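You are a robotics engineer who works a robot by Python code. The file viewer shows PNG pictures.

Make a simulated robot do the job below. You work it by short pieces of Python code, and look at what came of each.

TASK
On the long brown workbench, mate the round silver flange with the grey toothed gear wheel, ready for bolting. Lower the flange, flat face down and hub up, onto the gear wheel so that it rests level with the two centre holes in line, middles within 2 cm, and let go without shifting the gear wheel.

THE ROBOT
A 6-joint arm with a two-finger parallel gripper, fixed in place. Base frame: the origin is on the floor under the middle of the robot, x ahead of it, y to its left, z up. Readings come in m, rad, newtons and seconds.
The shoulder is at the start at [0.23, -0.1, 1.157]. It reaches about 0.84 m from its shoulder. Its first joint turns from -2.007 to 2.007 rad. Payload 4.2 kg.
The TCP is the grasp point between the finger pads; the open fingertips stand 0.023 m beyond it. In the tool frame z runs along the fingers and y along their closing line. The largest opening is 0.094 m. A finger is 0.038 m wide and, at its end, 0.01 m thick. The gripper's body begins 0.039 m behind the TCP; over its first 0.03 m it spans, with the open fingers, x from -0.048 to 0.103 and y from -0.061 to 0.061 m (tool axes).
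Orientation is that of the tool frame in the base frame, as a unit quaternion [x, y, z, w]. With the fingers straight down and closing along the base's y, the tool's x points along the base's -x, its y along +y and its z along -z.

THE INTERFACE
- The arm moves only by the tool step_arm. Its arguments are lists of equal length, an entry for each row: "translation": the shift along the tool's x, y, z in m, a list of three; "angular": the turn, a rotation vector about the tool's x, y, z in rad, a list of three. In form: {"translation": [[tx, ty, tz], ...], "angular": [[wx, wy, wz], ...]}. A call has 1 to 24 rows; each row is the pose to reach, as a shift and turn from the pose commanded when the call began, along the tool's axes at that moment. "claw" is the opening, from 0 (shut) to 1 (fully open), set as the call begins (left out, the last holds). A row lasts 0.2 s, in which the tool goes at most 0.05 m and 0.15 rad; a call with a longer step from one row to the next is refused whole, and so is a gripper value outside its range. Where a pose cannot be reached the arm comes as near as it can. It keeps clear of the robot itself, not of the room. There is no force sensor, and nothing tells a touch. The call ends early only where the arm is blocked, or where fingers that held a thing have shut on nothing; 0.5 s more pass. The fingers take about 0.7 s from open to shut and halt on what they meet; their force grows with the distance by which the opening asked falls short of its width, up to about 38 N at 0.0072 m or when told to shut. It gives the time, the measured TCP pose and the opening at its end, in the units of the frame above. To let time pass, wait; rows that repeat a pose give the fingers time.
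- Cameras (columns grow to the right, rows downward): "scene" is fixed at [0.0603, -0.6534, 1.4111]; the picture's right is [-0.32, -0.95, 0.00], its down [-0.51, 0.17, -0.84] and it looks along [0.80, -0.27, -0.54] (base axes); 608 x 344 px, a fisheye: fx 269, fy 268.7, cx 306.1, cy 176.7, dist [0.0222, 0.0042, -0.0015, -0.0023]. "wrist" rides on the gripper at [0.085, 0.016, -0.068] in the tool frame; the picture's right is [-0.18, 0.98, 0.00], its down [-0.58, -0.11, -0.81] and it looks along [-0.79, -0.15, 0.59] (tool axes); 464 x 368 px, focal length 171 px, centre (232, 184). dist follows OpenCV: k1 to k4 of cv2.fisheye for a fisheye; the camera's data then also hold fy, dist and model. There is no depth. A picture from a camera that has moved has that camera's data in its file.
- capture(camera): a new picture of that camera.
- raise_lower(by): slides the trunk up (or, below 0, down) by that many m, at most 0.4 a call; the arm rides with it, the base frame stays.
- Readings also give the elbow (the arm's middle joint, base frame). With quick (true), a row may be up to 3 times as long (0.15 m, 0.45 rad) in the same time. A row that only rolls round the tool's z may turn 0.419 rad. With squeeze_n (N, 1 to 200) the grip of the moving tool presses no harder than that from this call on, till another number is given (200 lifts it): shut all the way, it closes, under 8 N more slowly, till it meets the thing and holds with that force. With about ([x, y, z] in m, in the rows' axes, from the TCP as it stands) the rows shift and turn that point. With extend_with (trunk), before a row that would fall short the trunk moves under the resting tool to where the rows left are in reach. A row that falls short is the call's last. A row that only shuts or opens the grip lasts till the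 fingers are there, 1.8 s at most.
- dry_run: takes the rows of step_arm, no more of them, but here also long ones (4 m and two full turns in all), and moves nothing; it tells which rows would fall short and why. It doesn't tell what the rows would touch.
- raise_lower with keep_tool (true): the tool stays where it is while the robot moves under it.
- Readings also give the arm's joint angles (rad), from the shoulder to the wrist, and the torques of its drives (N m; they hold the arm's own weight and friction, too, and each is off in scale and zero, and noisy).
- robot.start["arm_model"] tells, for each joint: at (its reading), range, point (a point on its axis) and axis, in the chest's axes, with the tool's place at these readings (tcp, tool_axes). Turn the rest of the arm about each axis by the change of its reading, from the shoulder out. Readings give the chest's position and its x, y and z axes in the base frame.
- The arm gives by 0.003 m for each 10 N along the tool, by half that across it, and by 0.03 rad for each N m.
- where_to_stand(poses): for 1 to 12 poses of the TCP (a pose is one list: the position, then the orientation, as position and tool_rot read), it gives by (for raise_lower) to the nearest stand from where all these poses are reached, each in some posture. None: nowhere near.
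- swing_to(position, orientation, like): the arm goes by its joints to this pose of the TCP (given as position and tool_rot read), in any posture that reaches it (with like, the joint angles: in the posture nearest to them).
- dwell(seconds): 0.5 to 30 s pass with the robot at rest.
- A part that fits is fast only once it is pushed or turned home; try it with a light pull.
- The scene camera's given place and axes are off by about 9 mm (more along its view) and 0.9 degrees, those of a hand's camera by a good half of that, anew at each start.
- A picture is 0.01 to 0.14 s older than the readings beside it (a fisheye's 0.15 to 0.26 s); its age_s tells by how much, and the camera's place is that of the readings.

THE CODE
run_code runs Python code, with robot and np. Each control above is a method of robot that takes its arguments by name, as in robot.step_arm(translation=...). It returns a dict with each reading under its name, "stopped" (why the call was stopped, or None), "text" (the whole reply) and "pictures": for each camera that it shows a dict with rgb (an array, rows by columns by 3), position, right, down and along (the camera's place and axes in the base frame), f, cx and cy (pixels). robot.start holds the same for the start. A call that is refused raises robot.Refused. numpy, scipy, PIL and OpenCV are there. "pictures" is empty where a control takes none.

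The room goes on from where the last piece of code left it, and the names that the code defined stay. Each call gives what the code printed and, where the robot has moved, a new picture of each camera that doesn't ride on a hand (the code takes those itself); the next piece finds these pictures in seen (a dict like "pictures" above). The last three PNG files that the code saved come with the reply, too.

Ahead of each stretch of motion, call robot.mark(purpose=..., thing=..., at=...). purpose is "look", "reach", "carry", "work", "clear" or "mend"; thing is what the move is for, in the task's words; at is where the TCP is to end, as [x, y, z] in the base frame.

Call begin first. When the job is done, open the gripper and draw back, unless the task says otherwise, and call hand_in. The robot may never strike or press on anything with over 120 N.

Request:
begin()

```text
The code runs in /workdir/runs/start0.
t: 0.0
position: [0.5269, -0.2949, 1.1247]
tool_rot: [0.0, 1.0, 0.0, 0.0]
width: 0.0941
joint angles: [0.581, 0.206, 0.0, 2.138, 0.0, 0.798, -0.581]
joint torques: [-0.94, -15.91, -0.38, -6.57, -0.13, 0.23, -0.2]
elbow: [0.3196, -0.1609, 1.4898]
trunk travel left (down, up): [-0.752, 0.238]
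chest position: [0.2303, -0.0001, 1.1562]
chest axes: [[1.0, 0.0, 0.0], [0.0, 1.0, 0.0001], [0.0, -0.0001, 1.0]]
at 0 s; pictures: scene
```

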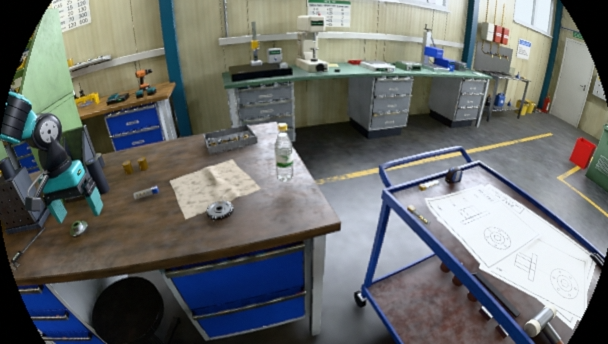

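```python
from PIL import Image
import cv2
print(robot.start.keys())
print(robot.start['text'])
print(robot.start['arm_model'])
s=robot.capture(camera='scene'); w=robot.capture(camera='wrist')
S=s['pictures']['scene']; W=w['pictures']['wrist']
print({k:v for k,v in S.items() if k!='rgb'}); print({k:v for k,v in W.items() if k!='rgb'})
Image.fromarray(S['rgb']).crop((0,100,350,300)).resize((1400,800),Image.BICUBIC).save('s.png')
Image.fromarray(W['rgb']).resize((1392,1104),Image.BICUBIC).save('w.png')
```

```text
dict_keys(['stopped', 'text', 't', 'position', 'tool_rot', 'width', 'joint angles', 'joint torques', 'elbow', 'trunk travel left (down, up)', 'chest position', 'chest axes', 'pictures', 'arm_model'])
t: 0.0
position: [0.5269, -0.2949, 1.1247]
tool_rot: [0.0, 1.0, 0.0, 0.0]
width: 0.0941
joint angles: [0.581, 0.206, 0.0, 2.138, 0.0, 0.798, -0.581]
joint torques: [-0.94, -15.91, -0.38, -6.57, -0.13, 0.23, -0.2]
elbow: [0.3196, -0.1609, 1.4898]
trunk travel left (down, up): [-0.752, 0.238]
chest position: [0.2303, -0.0001, 1.1562]
chest axes: [[1.0, 0.0, 0.0], [0.0, 1.0, 0.0001], [0.0, -0.0001, 1.0]]
{'at': [0.58137, 0.20508, 0.0, 2.13873, 0.0, 0.79762, -0.58137], 'range': [[-1.95477, 1.95477], [-0.31416, 2.70526], [0.0, 0.0], [0.03491, 2.56563], [-1.46608, 1.46608], [-2.00713, 2.00713], [-3.00197, 3.00197]], 'point': [[0.0, -0.0999, -0.0999], [-0.0001, -0.0999, 0.0001], [0.0178, -0.1116, 0.1028], [0.0894, -0.1586, 0.3351], [0.2507, -0.2647, 0.1977], [0.2962, -0.2946, 0.1446], [0.2962, -0.2946, 0.0746]], 'axis': [[0.0, -0.0001, -1.0], [0.5492, 0.8357, 0.0], [0.0, 0.0, 0.0], [0.5492, 0.8357, 0.0], [-0.5836, 0.3834, -0.7158], [0.5491, 0.8357, 0.0], [0.0001, 0.0, -1.0]], 'slides': [False, False, False, False, False, False, False], 'tcp': [0.2962, -0.2946, -0.0324], 'tool_axes':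 [[-1.0, -0.0001, -0.0001], [-0.0001, 1.0, 0.0], [0.0001, 0.0, -1.0]]}
{'position': array([ 0.0603, -0.6534,  1.4111]), 'right': array([-0.3224, -0.9466,  0.    ]), 'down': array([-0.5072,  0.1727, -0.8444]), 'along': array([ 0.7993, -0.2722, -0.5358]), 'f': 269.0, 'cx': 306.1, 'cy': 176.7, 'fy': 268.7, 'dist': array([ 0.0222,  0.0042, -0.0015, -0.0023]), 'model': 'fisheye', 'age_s': 0.232}
{'position': array([ 0.4417, -0.2796,  1.1927]), 'right': array([0.1857, 0.9826, 0.0011]), 'down': array([ 0.5812, -0.1107,  0.8062]), 'along': array([ 0.7922, -0.1491, -0.5918]), 'f': 171.0, 'cx': 232.0, 'cy': 184.0, 'age_s': 0.055}
at 0 s; pictures: s.png, w.png
```

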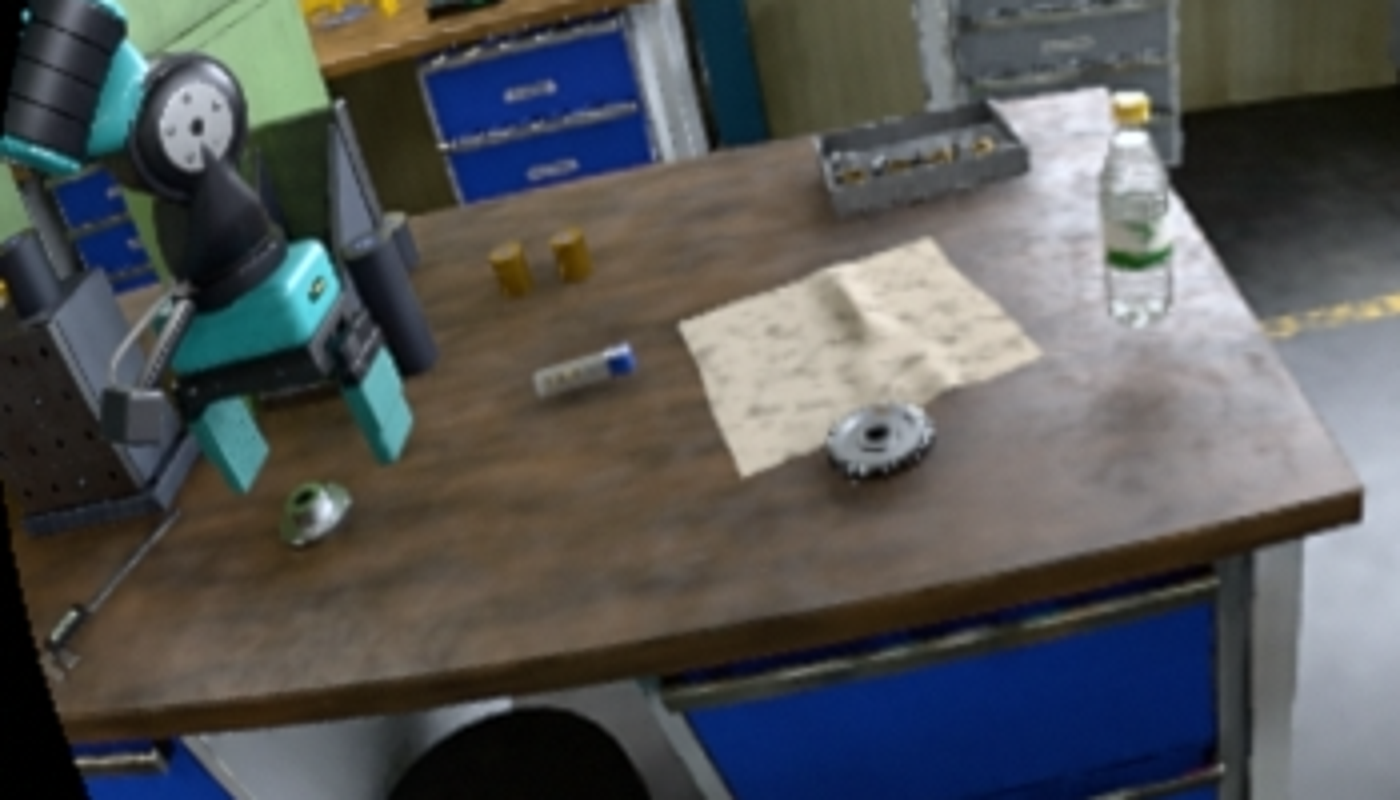

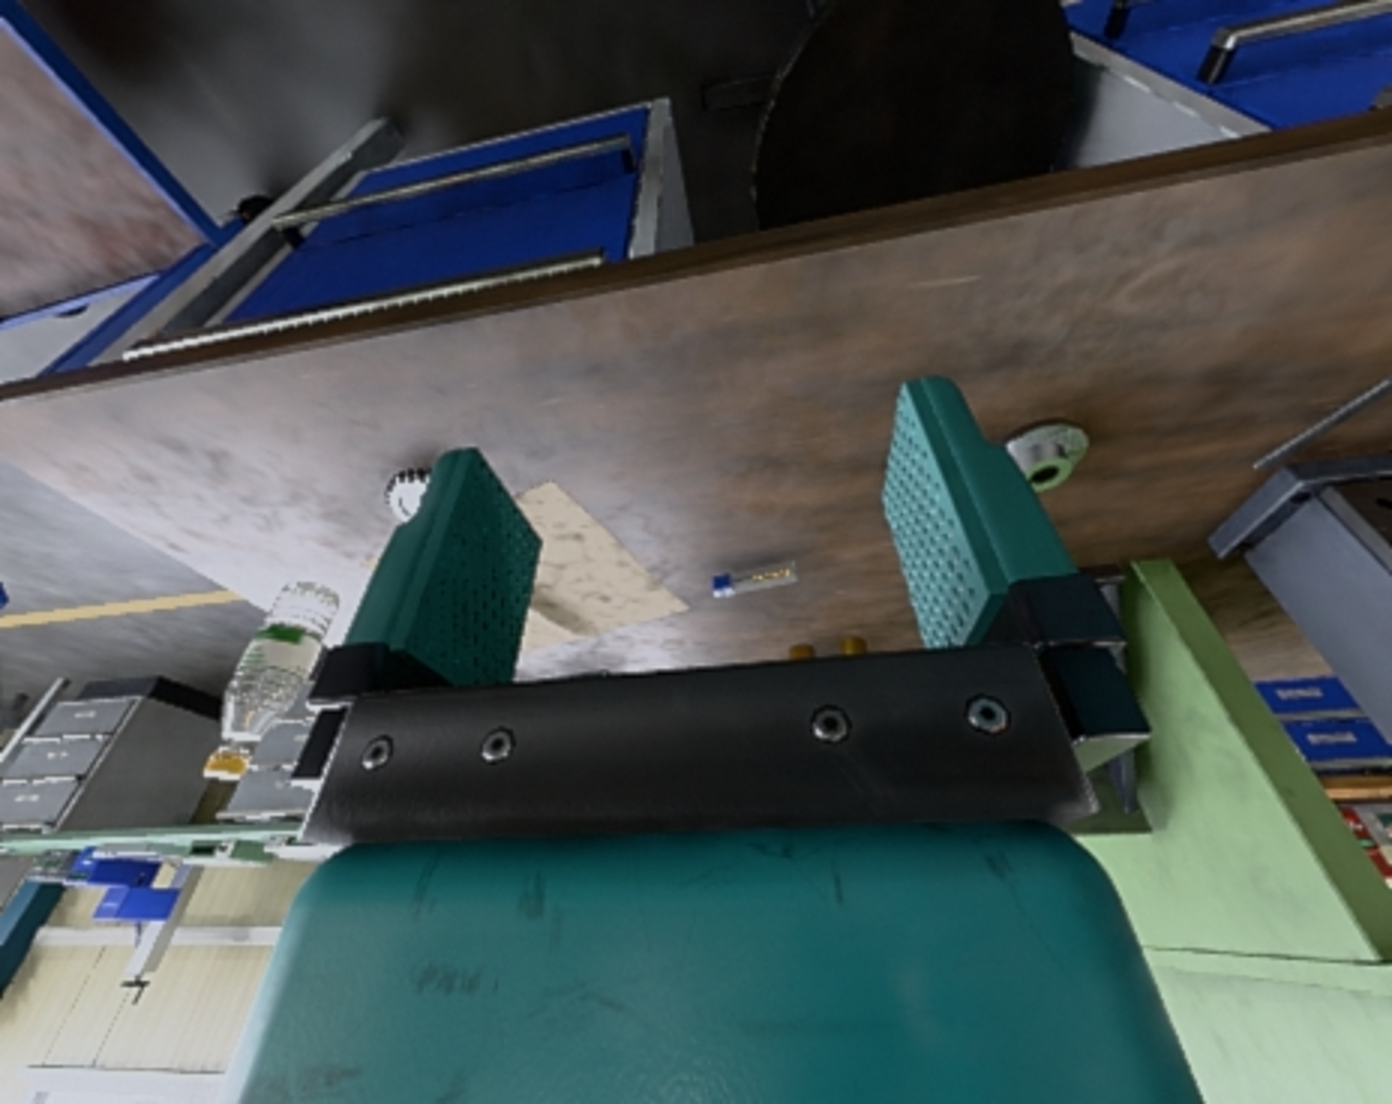

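```python
def ray(P,u,v):
    if P.get('model')=='fisheye':
        K=np.array([[P['f'],0,P['cx']],[0,P['fy'],P['cy']],[0,0,1.]])
        x,y=cv2.fisheye.undistortPoints(np.array([[[u,v]]],float),K,np.array(P['dist'],float))[0,0]
    else:
        x=(u-P['cx'])/P['f']; y=(v-P['cy'])/P['f']
    d=x*np.array(P['right'])+y*np.array(P['down'])+np.array(P['along'])
    return np.array(P['position']),d/np.linalg.norm(d)
def proj(P,X):
    X=np.atleast_2d(X)-np.array(P['position'])
    c=np.stack([X@np.array(P[k]) for k in('right','down','along')],1)
    if P.get('model')=='fisheye':
        r=np.hypot(c[:,0],c[:,1]); th=np.arctan2(r,c[:,2]); k=P['dist']
        td=th*(1+k[0]*th**2+k[1]*th**4+k[2]*th**6+k[3]*th**8)
        return np.stack([P['cx']+P['f']*td*c[:,0]/r,P['cy']+P['fy']*td*c[:,1]/r],1)
    return np.stack([P['cx']+P['f']*c[:,0]/c[:,2],P['cy']+P['f']*c[:,1]/c[:,2]],1)
def tri(*rs):
    A=np.zeros((3,3));b=np.zeros(3)
    for o,d in rs:
        M=np.eye(3)-np.outer(d,d);A+=M;b+=M@o
    X=np.linalg.solve(A,b)
    return X,[float(np.linalg.norm(np.cross(X-o,d))) for o,d in rs]
def onz(P,u,v,z):
    o,d=ray(P,u,v); return o+d*(z-o[2])/d[2]
def crop(P,u,v,r,k=12):
    return Image.fromarray(P['rgb']).crop((u-r,v-r,u+r,v+r)).resize((2*r*k,2*r*k),Image.BICUBIC)
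def sheet(ims,name):
    o=Image.new('RGB',(sum(i.width for i in ims),max(i.height for i in ims)));x=0
    for i in ims:o.paste(i,(x,0));x+=i.width
    o.save(name)
sheet([crop(S,79,228,20,15),crop(S,220,210,20,15)],'a.png')
sheet([crop(W,348,152,20,15),crop(W,138,164,20,15)],'b.png')
sp=lambda x,y:(x/4-.5,y/4+100-.5); wp=lambda x,y:(x/3-.5,y/3-.5)
for n,a,b in [('flange hole',(306,497),(1046,474)),('cloth c1',(743,476),(553,481)),('cloth c2',(679,324),(690,608)),('cap',(621,360),(722,584)),('bottlecap',(1130,105),(225,765)),('brass',(570,236),(801,652))]:
    print(n,tri(ray(S,*sp(*a)),ray(W,*wp(*b))))
```

```text
flange hole (array([ 0.80063916, -0.05276219,  0.88839491]), [0.005424773320546814, 0.005424773320546307])
cloth c1 (array([ 0.76147008, -0.4781514 ,  0.85804199]), [0.006081785664743048, 0.006081785664743126])
cloth c2 (array([ 1.02348273, -0.39893798,  0.85652905]), [0.008413686335102508, 0.008413686335102324])
cap (array([ 0.95976878, -0.34726622,  0.86542289]), [0.008319133937849365, 0.008319133937849449])
bottlecap (array([ 0.89436436, -0.85264528,  1.06507009]), [0.009015099476624582, 0.009015099476624355])
brass (array([ 1.17170064, -0.26003468,  0.886153  ]), [0.029259204045053545, 0.029259204045053343])
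at 0 s; pictures: a.png, b.png
```

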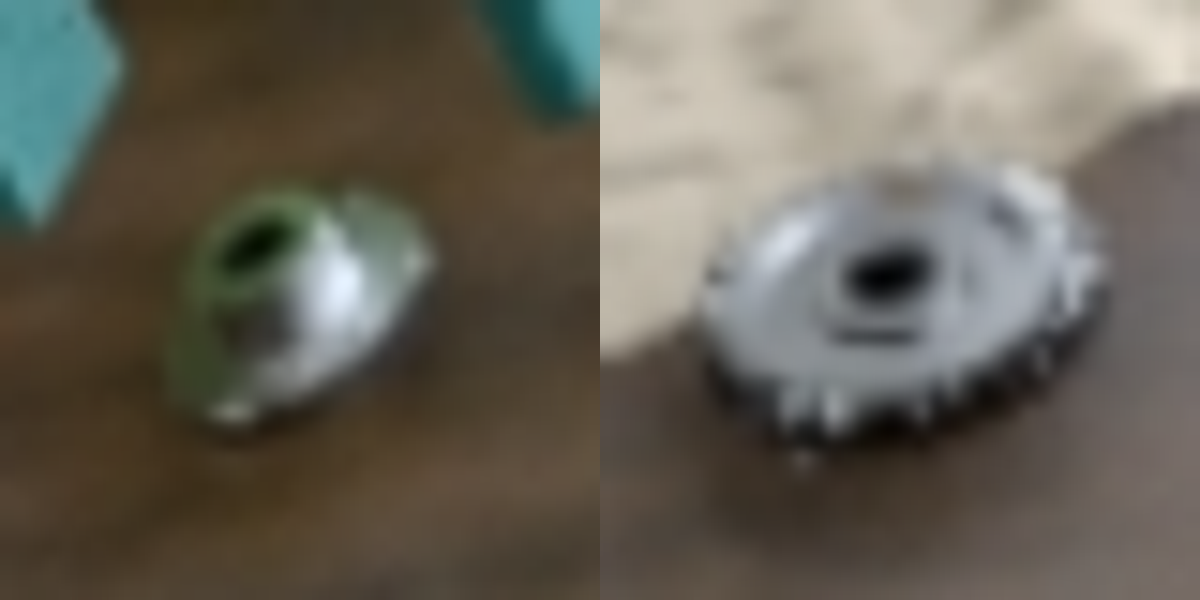

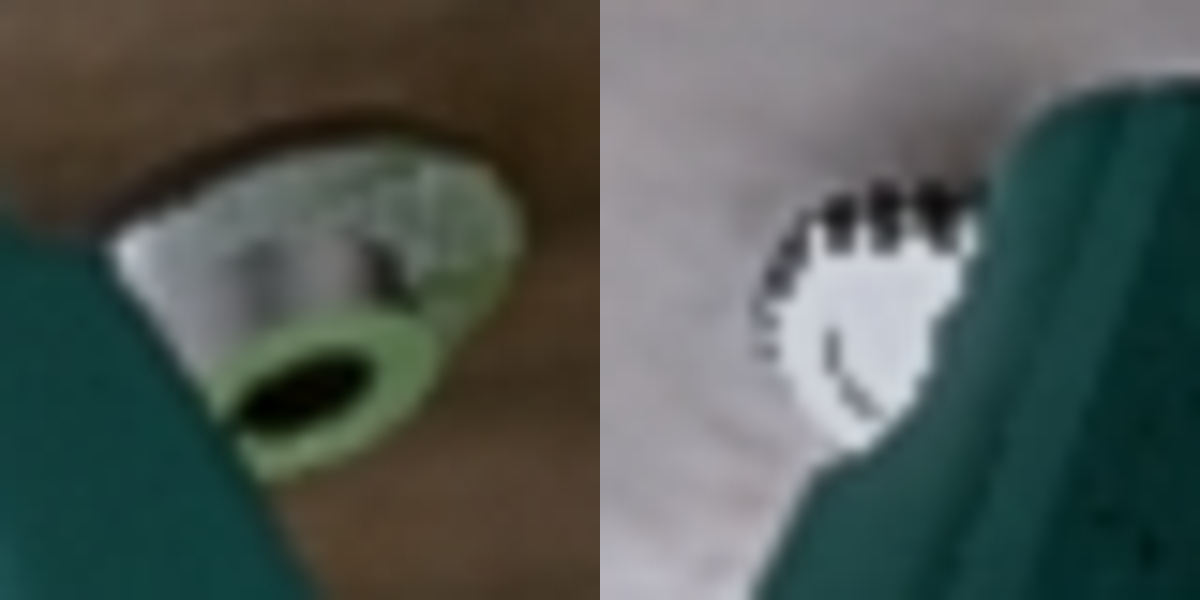

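```python
from scipy.spatial.transform import Rotation as R, Slerp
cp=lambda u,v,r,k:(lambda x,y:(u-r+x/k-.5,v-r+y/k-.5))
g=cp(220,210,20,15)
for z in (0.87,0.875,0.88):
    print(z,onz(S,*g(287,275),z),onz(S,*g(98,315),z),onz(S,*g(505,258),z))
gw=cp(138,164,20,15)
for p in [(180,340),(230,255),(340,235),(250,448)]: print('w',onz(W,*gw(*p),0.875))
f=cp(348,152,20,15)
for p in [(303,392),(232,420),(375,365),(442,345),(260,478),(330,318)]: print('hub',onz(W,*f(*p),0.888))
for p in [(110,245),(400,140),(525,235),(470,320),(250,170)]: print('disc',onz(W,*f(*p),0.865))
def ori(yaw,tilt):
    return R.from_euler('z',yaw)*R.from_euler('y',-tilt)*R.from_quat([0,1,0,0])
cur={'p':np.array(robot.start['position']),'R':R.from_quat(robot.start['tool_rot'])}
def rows(poses):
    return dict(translation=[cur['R'].inv().apply(np.array(p)-cur['p']).tolist() for p,r in poses],angular=[(cur['R'].inv()*r).as_rotvec().tolist() for p,r in poses])
for t in (0,15,20,25,30):
    o=ori(np.arctan2(-0.485,0.53),np.radians(t))
    print(t,o.apply([0,0,1]),robot.dry_run(**rows([([0.76,-0.585,0.96],o),([0.76,-0.585,0.912],o)]))['text'])
```

```text
0.87 [ 0.77943055 -0.59543683  0.87      ] [ 0.77764707 -0.55259223  0.87      ] [ 0.77095987 -0.64370097  0.87      ]
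0.875 [ 0.77278547 -0.59597243  0.875     ] [ 0.77101847 -0.55352374  0.875     ] [ 0.76439306 -0.64379059  0.875     ]
0.88 [ 0.76614039 -0.59650804  0.88      ] [ 0.76438987 -0.55445525  0.88      ] [ 0.75782625 -0.64388022  0.88      ]
w [ 0.73298015 -0.62078171  0.875     ]
w [ 0.71485735 -0.5975199   0.875     ]
w [ 0.71399207 -0.57546793  0.875     ]
w [ 0.76298661 -0.6278678   0.875     ]
hub [ 0.79447367 -0.05265917  0.888     ]
hub [ 0.79937156 -0.0620922   0.888     ]
hub [ 0.7899716  -0.04320884  0.888     ]
hub [ 0.78711968 -0.03416276  0.888     ]
hub [ 0.81556483 -0.05268812  0.888     ]
hub [ 0.77725966 -0.05421759  0.888     ]
disc [ 0.77770315 -0.0794418   0.865     ]
disc [ 0.76264578 -0.0400355   0.865     ]
disc [ 0.78830578 -0.01189796  0.865     ]
disc [ 0.80762821 -0.01320016  0.865     ]
disc [ 0.76477847 -0.06170114  0.865     ]
0 [ 0.  0. -1.] would fall short: row 1, 2 (row 1: the arm is stretched; short by 0.06 m and 0.105 rad; no clear posture reaches the last pose from here; with extend_with the robot looks for a place from which the rows are in reach)
15 [ 0.190939   -0.1747272  -0.96592583] would fall short: row 1, 2 (row 1: the arm is stretched; short by 0.011 m and 0.017 rad; no clear posture reaches the last pose from here; it does with the tool turned by [-0.349, -0.384, 0.0] rad about the base axes; with extend_with the robot looks for a place from which the rows are in reach)
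20 [ 0.25231909 -0.23089577 -0.93969262] every row is in reach
25 [ 0.31177887 -0.28530708 -0.90630779] every row is in reach
30 [ 0.36886583 -0.33754703 -0.8660254 ] every row is in reach
at 0 s; pictures: scene
```

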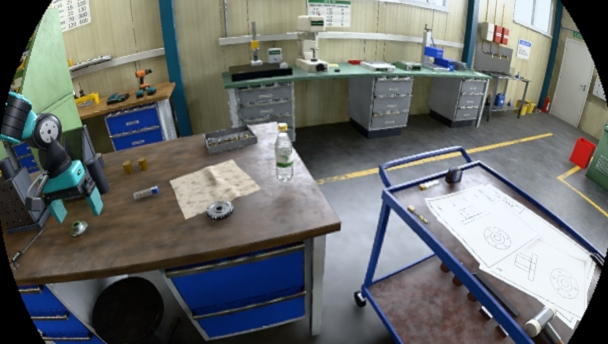

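```python
for n,p in [('green',(1130,562)),('green2',(1172,560)),('stand',(1210,540)),('stand2',(1285,467)),('rod',(1256,466))]: print(n,onz(W,*wp(*p),0.857))
TILT=np.radians(28)
def path(p,r,n,via=None):
    sl=Slerp([0,1],R.concatenate([cur['R'],r])); out=[]
    pts=[cur['p']]+[np.array(v) for v in (via or [])]+[np.array(p)]
    for i in range(1,n+1):
        t=i/n; s=t*t*(3-2*t)
        q=list(pts)
        while len(q)>1: q=[a*(1-s)+b*s for a,b in zip(q[:-1],q[1:])]
        out.append((q[0],sl(s)))
    return out
def go(ps,**kw):
    res=robot.step_arm(**rows(ps),**kw)
    if res['stopped'] is None: cur['p'],cur['R']=np.array(ps[-1][0]),ps[-1][1]
    else: cur['p'],cur['R']=np.array(res['position']),R.from_quat(res['tool_rot'])
    print(res['text']); print('cmd',cur['p'],cur['R'].as_quat()); return res
Rg=ori(0.086,TILT)
pre=np.array([0.797,-0.051,0.898])-0.09*Rg.apply([0,0,1])
ps=path(pre,Rg,14,via=[[0.70,-0.10,1.08]])
d=robot.dry_run(**rows(ps))['text'];print(pre,d)
if 'every row' in d:
    robot.mark(purpose='reach',thing='round silver flange',at=pre.tolist())
    r1=go(ps,claw=0.85)
    W1=robot.capture(camera='wrist')['pictures']['wrist']
    Image.fromarray(W1['rgb']).resize((1392,1104),Image.BICUBIC).save('w.png')
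```

```text
green [0.99879683 0.11420609 0.857     ]
green2 [1.00334812 0.15890126 0.857     ]
stand [0.96968974 0.17873415 0.857     ]
stand2 [0.86075683 0.18011842 0.857     ]
rod [0.85445421 0.15357635 0.857     ]
[ 0.75490371 -0.05462923  0.97746528] every row is in reach
t: 3.2
position: [0.7535, -0.0527, 0.9769]
tool_rot: [-0.041, 0.969, 0.012, 0.242]
width: 0.0801
joint angles: [-0.089, 0.747, 0.0, 1.902, 0.0, 0.003, 0.005]
joint torques: [-1.09, -26.07, -0.3, -4.91, -0.01, -0.2, -0.18]
elbow: [0.4947, -0.0776, 1.3902]
joints allow a turn about the tool's z of: [2.967, -2.967]
trunk travel left (down, up): [-0.752, 0.238]
chest position: [0.2303, -0.0001, 1.1562]
chest axes: [[1.0, 0.0, -0.0001], [0.0, 1.0, 0.0001], [0.0001, -0.0001, 1.0]]
cmd [ 0.75490371 -0.05462923  0.97746528] [-0.04170986  0.96939883  0.01039944  0.24169827]
at 3 s; pictures: scene, w.png
```

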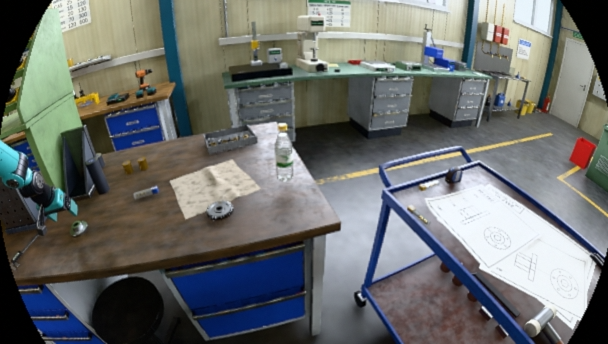

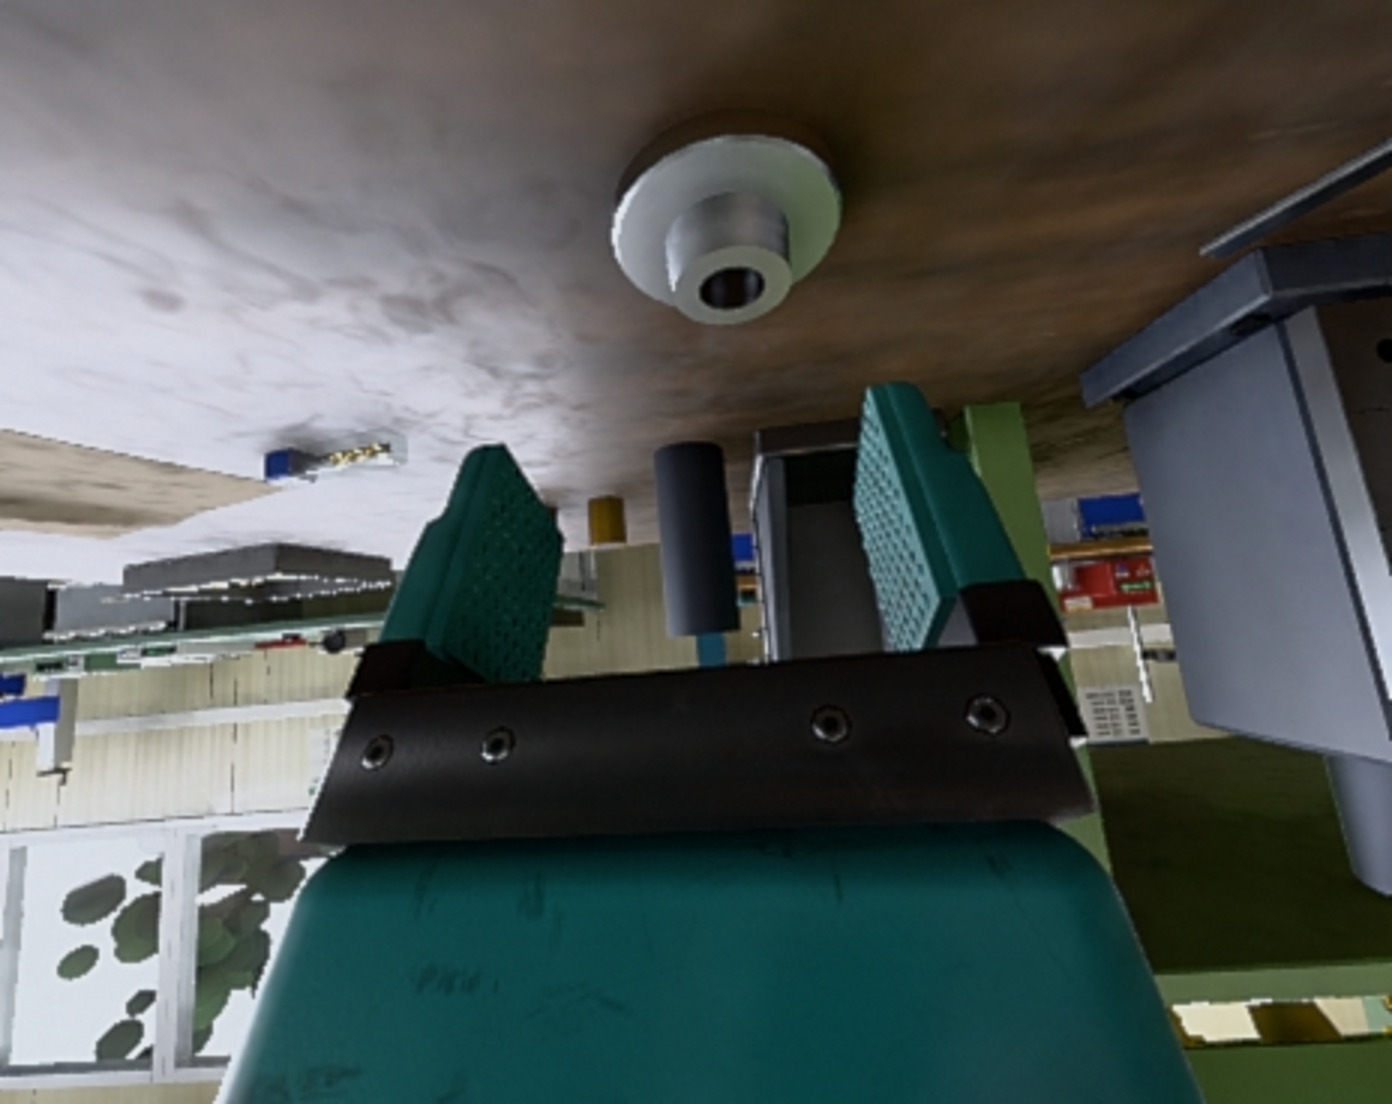

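```python
print({k:v for k,v in W1.items() if k!='rgb'})
X,e=tri(ray(W,*f(303,392)),ray(W1,*wp(731,288)));print('hole',X,e)
for n,a,b in [('cloth c2',(690,608),(284,488)),('cap',(722,584),(281,464)),('rod',(1256,466),(1203,251)),('stand',(1209,540),(1081,374)),('green2',(1172,560),(1020,402))]:
    print(n,tri(ray(W,*wp(*a)),ray(W1,*wp(*b))))
crop(W1,242,72,45,12).save('a.png')
# nominal finger corners in the wrist picture
Rm=R.from_quat(r1['tool_rot']);pm=np.array(r1['position'])
im=cv2.resize(W1['rgb'],None,fx=3,fy=3,interpolation=cv2.INTER_CUBIC)
for y in(-.04,.04):
    for x in (-.019,0,.019):
        for z in (0.023,0,-0.02):
            u=(proj(W1,pm+Rm.apply([x,y,z]))[0]+.5)*3
            cv2.circle(im,tuple(int(a) for a in u),3,(255,0,0),-1)
Image.fromarray(im[300:750,300:1100]).resize((1600,900)).save('b.png')
```

```text
{'position': array([ 0.646 , -0.0471,  0.9962]), 'right': array([0.0788, 0.9929, 0.0897]), 'down': array([ 0.1435, -0.1003,  0.9846]), 'along': array([ 0.9866, -0.0647, -0.1503]), 'f': 171.0, 'cx': 232.0, 'cy': 184.0, 'age_s': 0.031}
hole [ 0.81822648 -0.03774695  0.870558  ] [0.002390127172249723, 0.0023901271722497576]
cloth c2 (array([ 1.01710984, -0.39760582,  0.85200917]), [0.0012957441463947417, 0.00129574414639485])
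cap (array([ 0.96024673, -0.3467463 ,  0.85666039]), [0.0012216339248286245, 0.0012216339248287797])
rod (array([0.83333654, 0.13522005, 0.87362803]), [0.002766360252982392, 0.002766360252982287])
stand (array([0.97892038, 0.18862729, 0.8519742 ]), [0.0026767783096992414, 0.0026767783096992306])
green2 (array([1.01224428, 0.16797179, 0.85300855]), [0.0024272206383006353, 0.0024272206383008444])
at 3 s; pictures: a.png, b.png
```

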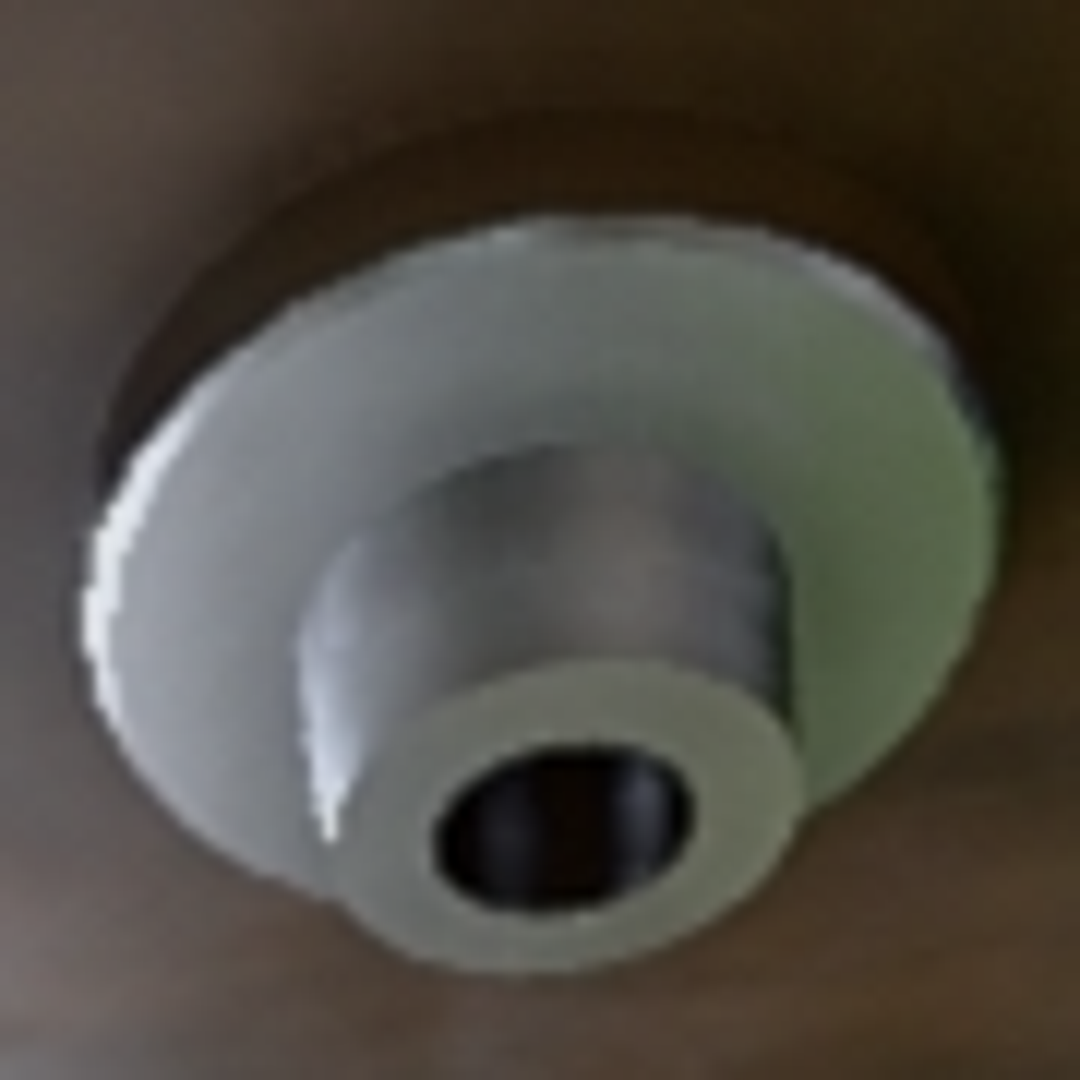

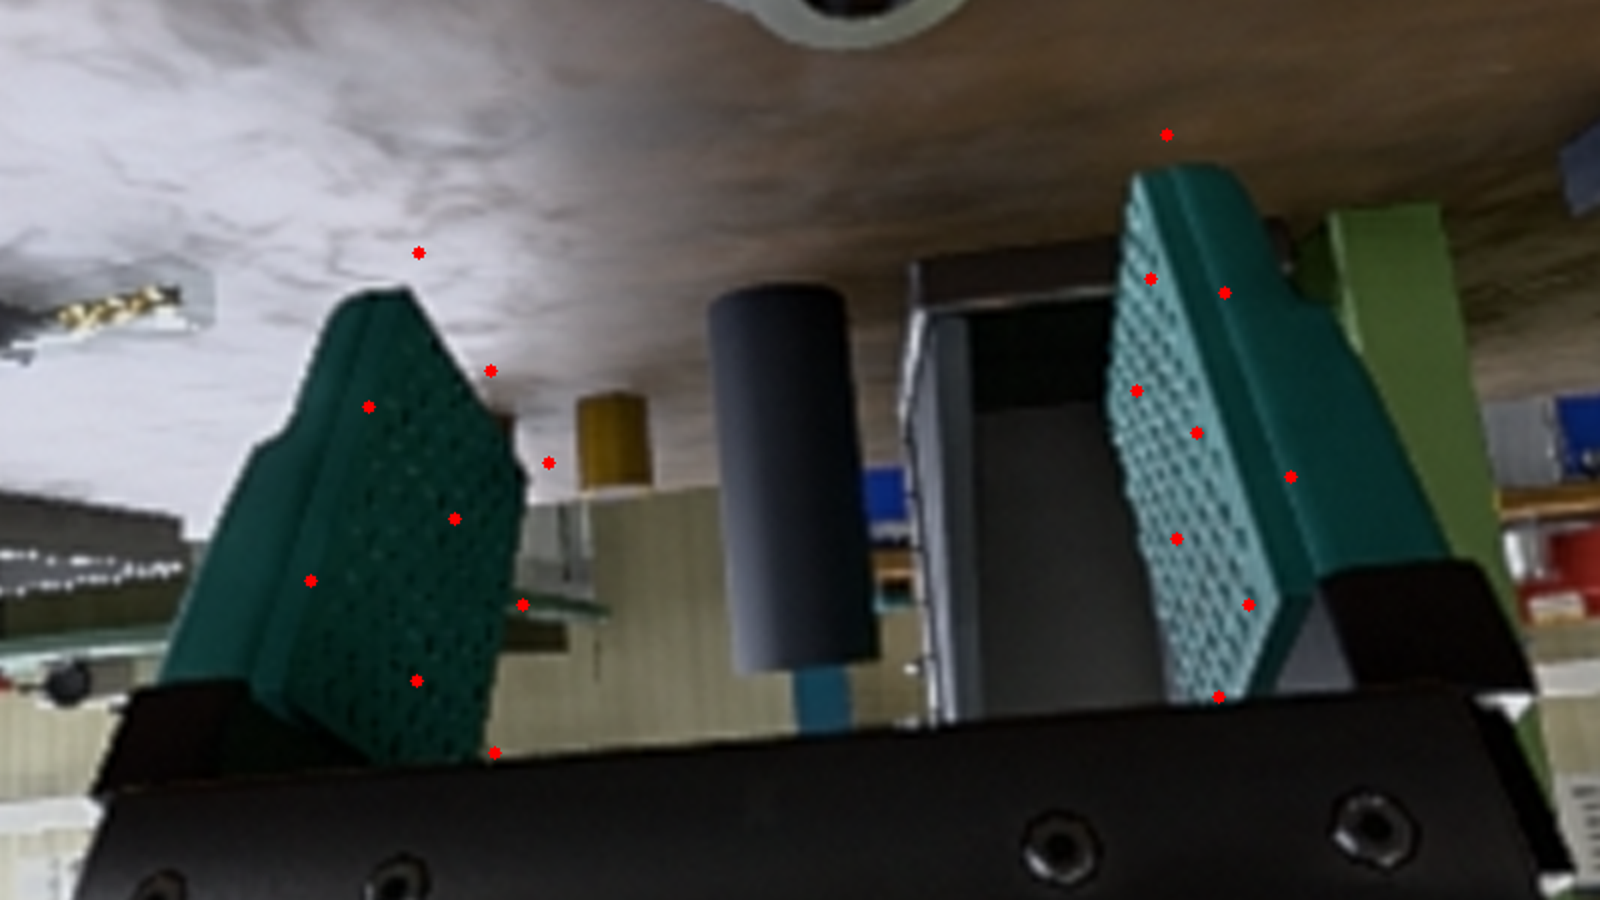

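```python
S1=seen['scene']
from PIL import ImageDraw
def marks(P,pts,name,r=10,k=14,ncol=5):
    o=Image.new('RGB',(ncol*2*r*k,((len(pts)-1)//ncol+1)*2*r*k))
    for i,(n,(u,v)) in enumerate(pts.items()):
        U,V=int(round(u)),int(round(v)); c=crop(P,U,V,r,k); d=ImageDraw.Draw(c)
        x=(u+.5-(U-r))*k;y=(v+.5-(V-r))*k
        d.ellipse((x-3,y-3,x+3,y+3),fill=(255,0,0)); d.text((3,3),f'{n} {u:.1f},{v:.1f}',fill=(255,255,0))
        o.paste(c,(i%ncol*2*r*k,i//ncol*2*r*k))
    o.save(name)
oS={'hole':cp(79,228,20,15)(258,247),'c1':sp(743,476),'c2':sp(679,324),'cap':sp(621,360),'bcap':sp(1130,105),'rod':sp(178,512),'corner':sp(1362,487),'fR':sp(388,464),'fL':sp(245,493),'c3':sp(1042,354)}
oW={'hole':f(303,392),'c1':wp(553,481),'c2':wp(690,608),'cap':wp(722,584),'bcap':wp(225,765),'rod':wp(1256,466),'stand':wp(1209,540),'green2':wp(1172,560),'stand2':wp(1285,467),'fa':wp(474,448),'fb':wp(542,541),'fc':wp(903,383),'fd':wp(882,495)}
oW1={'hole':wp(731,288),'c2':wp(284,488),'cap':wp(281,464),'rod':wp(1203,251),'stand':wp(1081,374),'green2':wp(1020,402),'stand2':wp(1257,249),'fa':wp(504,444),'fb':wp(564,538),'fc':wp(866,386),'fd':wp(853,497)}
marks(S,oS,'a.png');marks(W,oW,'b.png');marks(W1,oW1,'c.png')
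```

```text
at 3 s; pictures: a.png, b.png, c.png
```

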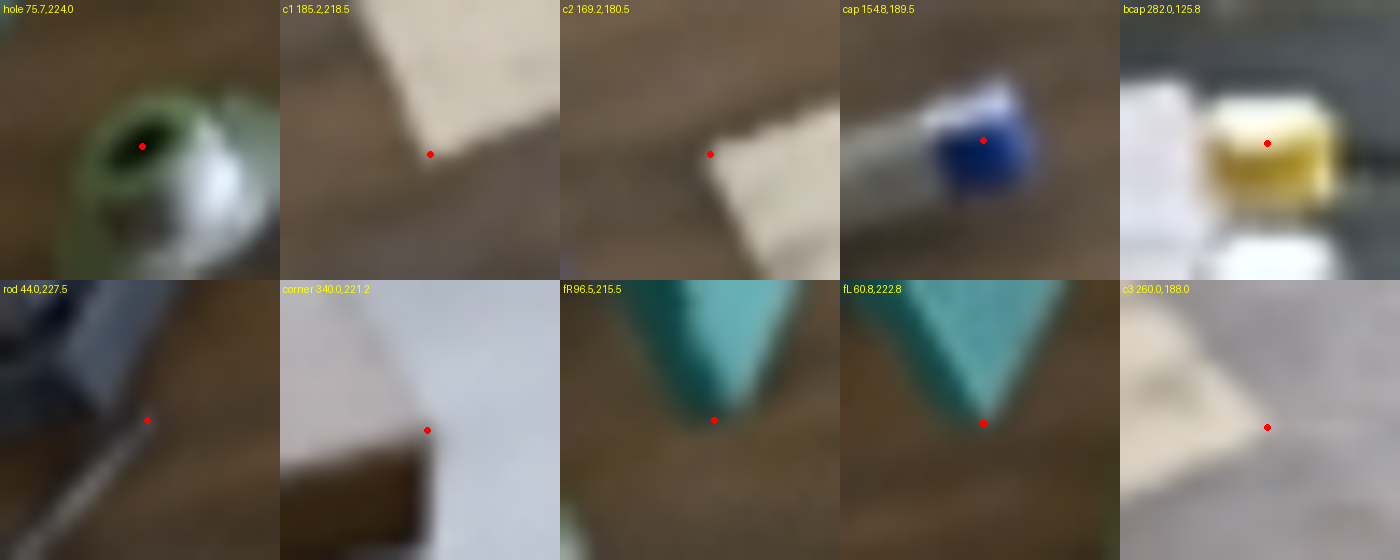

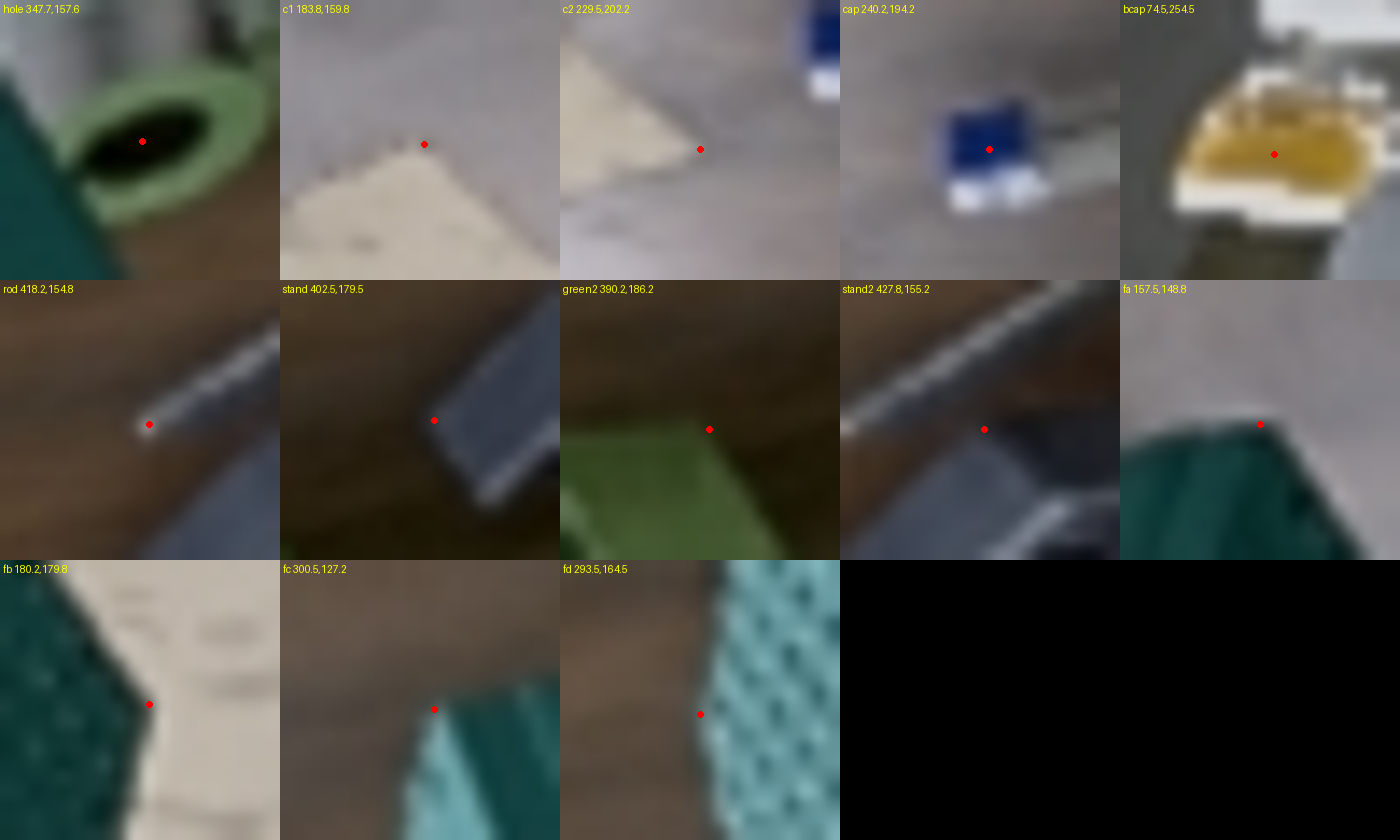

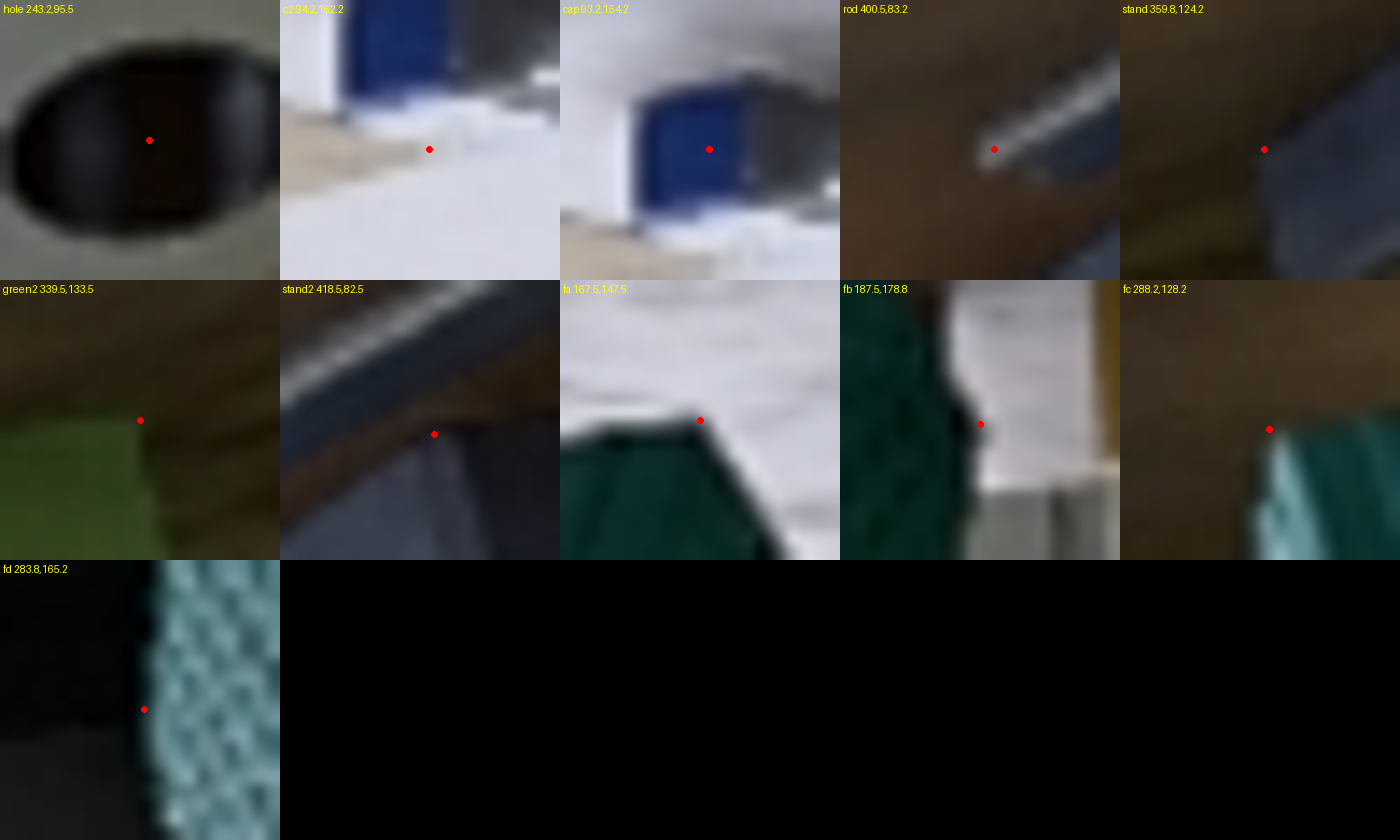

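```python
from scipy.optimize import least_squares
oS.update({'c1':(185.1,219.5),'c2':(168.6,180.1),'cap':(154.8,189.6),'bcap':(282.3,126.4),'stand2':(41.3,227.0),'hole':(75.6,223.9)})
oW.update({'c1':(183.4,159.7),'c2':(229.8,202.5),'cap':(240.4,194.6),'bcap':(74.5,255.3),'rod':(417.7,155.2),'green2':(389.6,185.6),'fa':(158.2,148.6),'fb':(180.3,180.2)})
oW1.update({'c2':(95.5,162.3),'cap':(93.2,154.8),'rod':(399.6,84.2),'stand':(359.2,124.6),'stand2':(419.0,82.0),'fb':(187.9,179.3)})
c1=cp(242,72,45,12)
E1={'top':[(350,800),(420,715),(520,670),(620,657),(720,682),(785,735),(805,790),(780,850),(700,920),(600,963),(510,975),(420,960),(355,915)],
'bore':[(434,855),(480,778),(595,738),(665,757),(695,805),(650,875),(540,913),(465,897)],
'base':[(298,640),(335,555),(420,487),(520,447),(600,440),(770,520),(793,590)],
'disc':[(85,610),(110,490),(200,385),(330,285),(450,235),(600,213),(750,222),(880,270),(960,370),(1003,480)],
'bot':[(105,440),(170,320),(280,205),(450,128),(600,107)]}
def cam(P,d):
    Q=dict(P);M=np.stack([P['right'],P['down'],P['along']],1)
    Q['position']=np.array(P['position'])+M@d[:3]; M2=M@R.from_rotvec(d[3:6]).as_matrix()
    Q['right'],Q['down'],Q['along']=M2.T;return Q
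names=['c1','c2','cap','bcap','rod','stand','green2','stand2']
views=[(S,oS),(W,oW),(W1,oW1)]
X0=[tri(*[ray(P,*o[n]) for P,o in views if n in o])[0] for n in names]
th=np.linspace(0,2*np.pi,721)
def circ(c,r,z): return np.stack([c[0]+r*np.cos(th),c[1]+r*np.sin(th),z+0*th],1)
def cres(P,c,r,z,pts):
    out=[]
    for p in pts:
        F=lambda u,v:np.linalg.norm(onz(P,u,v,z)[:2]-c)-r
        a=F(*p);gr=np.hypot(F(p[0]+.1,p[1])-a,F(p[0],p[1]+.1)-a)/.1;out.append(a/gr)
    return np.array(out)
p0=np.array(robot.start['position']);R0=R.from_quat(robot.start['tool_rot'])
def resid(x,show=False):
    ds,dw=x[:6],x[6:12];zt=x[12];c=x[13:15];H,T,rh,rd,rb,ch=x[15:21];fw,fz,fy=x[21:24];e0=x[24:30];e1=x[30:36];Xs=x[36:].reshape(-1,3)
    C=[cam(S,ds),cam(W,dw+e0),cam(W1,dw+e1)]
    r={}
    r['pri']=np.r_[ds[:3]/[.006,.006,.009],ds[3:]/.01,dw[:3]/[.003,.003,.005],dw[3:]/.006,e0/([.0005]*3+[.0015]*3),e1/([.0005]*3+[.0015]*3),(fw-.0185)/.001,(fz-.0225)/.0007,fy/.0007,(ch-.001)/.0005]
    for n,X in zip(names,Xs):
        r[n]=np.concatenate([(proj(Q,X)[0]-o[n])/.6 for Q,(_,o) in zip(C,views) if n in o])
        if n in('stand','green2','stand2'): r[n+'z']=[(X[2]-zt)/.0007]
        if n in('c1','c2'): r[n+'z']=[(X[2]-zt-.001)/.0015]
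    r['hole']=np.concatenate([(proj(Q,[*c,zt+H])[0]-o['hole'])/.4 for Q,(_,o) in list(zip(C,views))[:2]])
    for k,rr,z in[('top',rh,H),('bore',rb,H),('base',rh,T),('disc',rd,T-ch),('bot',rd,0)]:
        r[k]=cres(C[2],c,rr,zt+z,[c1(*p) for p in E1[k]])/.7
    for i,(Q,o,pp,RR,wd) in enumerate([(cam(W,dw),oW,p0,R0,.0941),(cam(W1,dw),oW1,pm,Rm,.0801)]):
        h=wd/2+fy
        r['f%d'%i]=np.concatenate([(proj(Q,pp+RR.apply(v))[0]-o[n])/1. for n,v in[('fa',[fw,-h,fz]),('fb',[-fw,-h,fz]),('fc',[fw,h,fz]),('fd',[-fw,h,fz])]])
    r['fS']=(proj(C[0],p0+R0.apply([fw,.047+fy,fz]))[0]-(61.2,222.9))/.8
    if show:
        for k,v in r.items():print(k,np.round(v,1))
    return np.concatenate([np.ravel(v) for v in r.values()])
x0=np.r_[np.zeros(12),.852,.81,-.04,.03,.008,.018,.035,.009,.001,.0185,.0225,0,np.zeros(12),np.ravel(X0)]
sol=least_squares(resid,x0,x_scale=.01);x=sol.x;resid(x,True)
sd=np.sqrt(np.diag(np.linalg.inv(sol.jac.T@sol.jac)))
np.set_printoptions(precision=4,suppress=True)
print('ds',x[:6],'dw',x[6:12],sd[6:12]);print('zt,c,H,T,rh,rd,rb,ch',x[12:24],sd[12:24])
Sc=cam(S,x[:6]);Wc=cam(W,x[6:12])
for h in(.012,.016,.02):print(onz(Sc,*g(287,275),x[12]+h))
```

```text
pri [ 0.2 -0.2  0.2 -1.9 -0.7  0.5  0.3 -0.8 -0.5 -0.7  1.8  0.6  0.3 -0.
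 -0.3  0.2  0.6 -0.  -0.4 -0.   0.3 -0.4 -0.2 -0.1 -0.7  0.  -0.1 -0.7]
c1 [ 0.1 -0.6  0.1 -0.5]
c1z [0.]
c2 [ 0.4  0.8 -0.   0.1  0.2  0.2]
c2z [0.3]
cap [ 0.1  0.6 -0.2 -0.1  0.1  0.3]
bcap [0. 0. 0. 0.]
rod [ 0.9 -0.9  0.5 -0.3 -0.1 -0.1]
stand [-0.8 -0.   0.5  0.2]
standz [0.]
green2 [-0.3  0.6  0.2 -0.5]
green2z [0.1]
stand2 [-1.4  0.8  0.4 -1.5 -0.6  0.6]
stand2z [-0.1]
hole [-0.3 -0.   0.6  1.1]
top [-1.4 -0.5 -0.3 -0.2 -0.8 -0.8 -0.1 -0.5 -0.8 -0.3  0.   0.2 -0.1]
bore [ 0.2 -0.3  0.4  0.3 -0.1 -0.6 -0.2  0.2]
base [ 1.2  0.7 -0.1  0.1  0.2  1.2  1.6]
disc [ 0.8  1.2 -0.6 -0.4 -0.4 -0.8 -0.1  0.9 -0.6  0.3]
bot [-0.6 -0.7  0.5  0.3  0.2]
f0 [-0.2 -0.4 -0.5 -1.1 -1.1 -0.8 -0.2  0.4]
f1 [ 0.4 -0.2  0.  -0.5  0.8  0.7  1.1  1.7]
fS [ 0.3 -0.4]
ds [ 0.0014 -0.001   0.0015 -0.0188 -0.0073  0.0046] dw [ 0.0009 -0.0025 -0.0024 -0.0042  0.0109  0.0038] [0.0005 0.0008 0.0017 0.0037 0.0029 0.0028]
zt,c,H,T,rh,rd,rb,ch [ 0.8511  0.8086 -0.0342  0.0273  0.0086  0.0209  0.0396  0.0114  0.0006
  0.0178  0.0225 -0.0001] [0.0018 0.0023 0.0007 0.0006 0.0006 0.0003 0.0005 0.0003 0.0004 0.0004
 0.0007 0.0006]
[ 0.7681 -0.5877  0.8631]
[ 0.7629 -0.5882  0.8671]
[ 0.7578 -0.5887  0.8711]
at 3 s; pictures: none, as the robot has not moved
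```

```python
xa=x.copy()
gp=np.array([0.8108,-0.0342,0.8925])
ps=path(gp,Rg,9,via=[[0.795,-0.035,0.945]])
robot.mark(purpose='reach',thing='round silver flange',at=gp.tolist())
r2=go(ps)
W2=robot.capture(camera='wrist')['pictures']['wrist']
def overlay(P,Q,cs,k=4):
    im=cv2.resize(P['rgb'],None,fx=k,fy=k,interpolation=cv2.INTER_CUBIC)
    for c,r_,z in cs:
        for u in (proj(Q,circ(c,r_,z)[::10])+.5)*k: cv2.circle(im,(int(u[0]),int(u[1])),1,(255,0,0),-1)
    return im
zt=x[12];c=x[13:15];H,T,rh,rd,rb,ch=x[15:21]
im=overlay(W2,cam(W2,x[6:12]),[(c,rh,zt+H),(c,rh,zt+T),(c,rd,zt+T),(c,rd,zt)])
Image.fromarray(im[200:1000,400:1500]).save('w.png')
```

```text
t: 5.4
position: [0.811, -0.0339, 0.8931]
tool_rot: [-0.042, 0.969, 0.012, 0.242]
width: 0.0801
joint angles: [-0.12, 1.038, 0.0, 1.602, 0.016, 0.014, 0.033]
joint torques: [-0.92, -30.8, -0.31, -4.87, -0.12, -0.18, -0.2]
elbow: [0.545, -0.0621, 1.3031]
joints allow a turn about the tool's z of: [2.967, -2.967]
trunk travel left (down, up): [-0.752, 0.238]
chest position: [0.2303, -0.0001, 1.1562]
chest axes: [[1.0, 0.0, -0.0001], [0.0, 1.0, 0.0001], [0.0001, -0.0001, 1.0]]
cmd [ 0.8108 -0.0342  0.8925] [-0.0417  0.9694  0.0104  0.2417]
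at 5 s; pictures: scene, w.png
```

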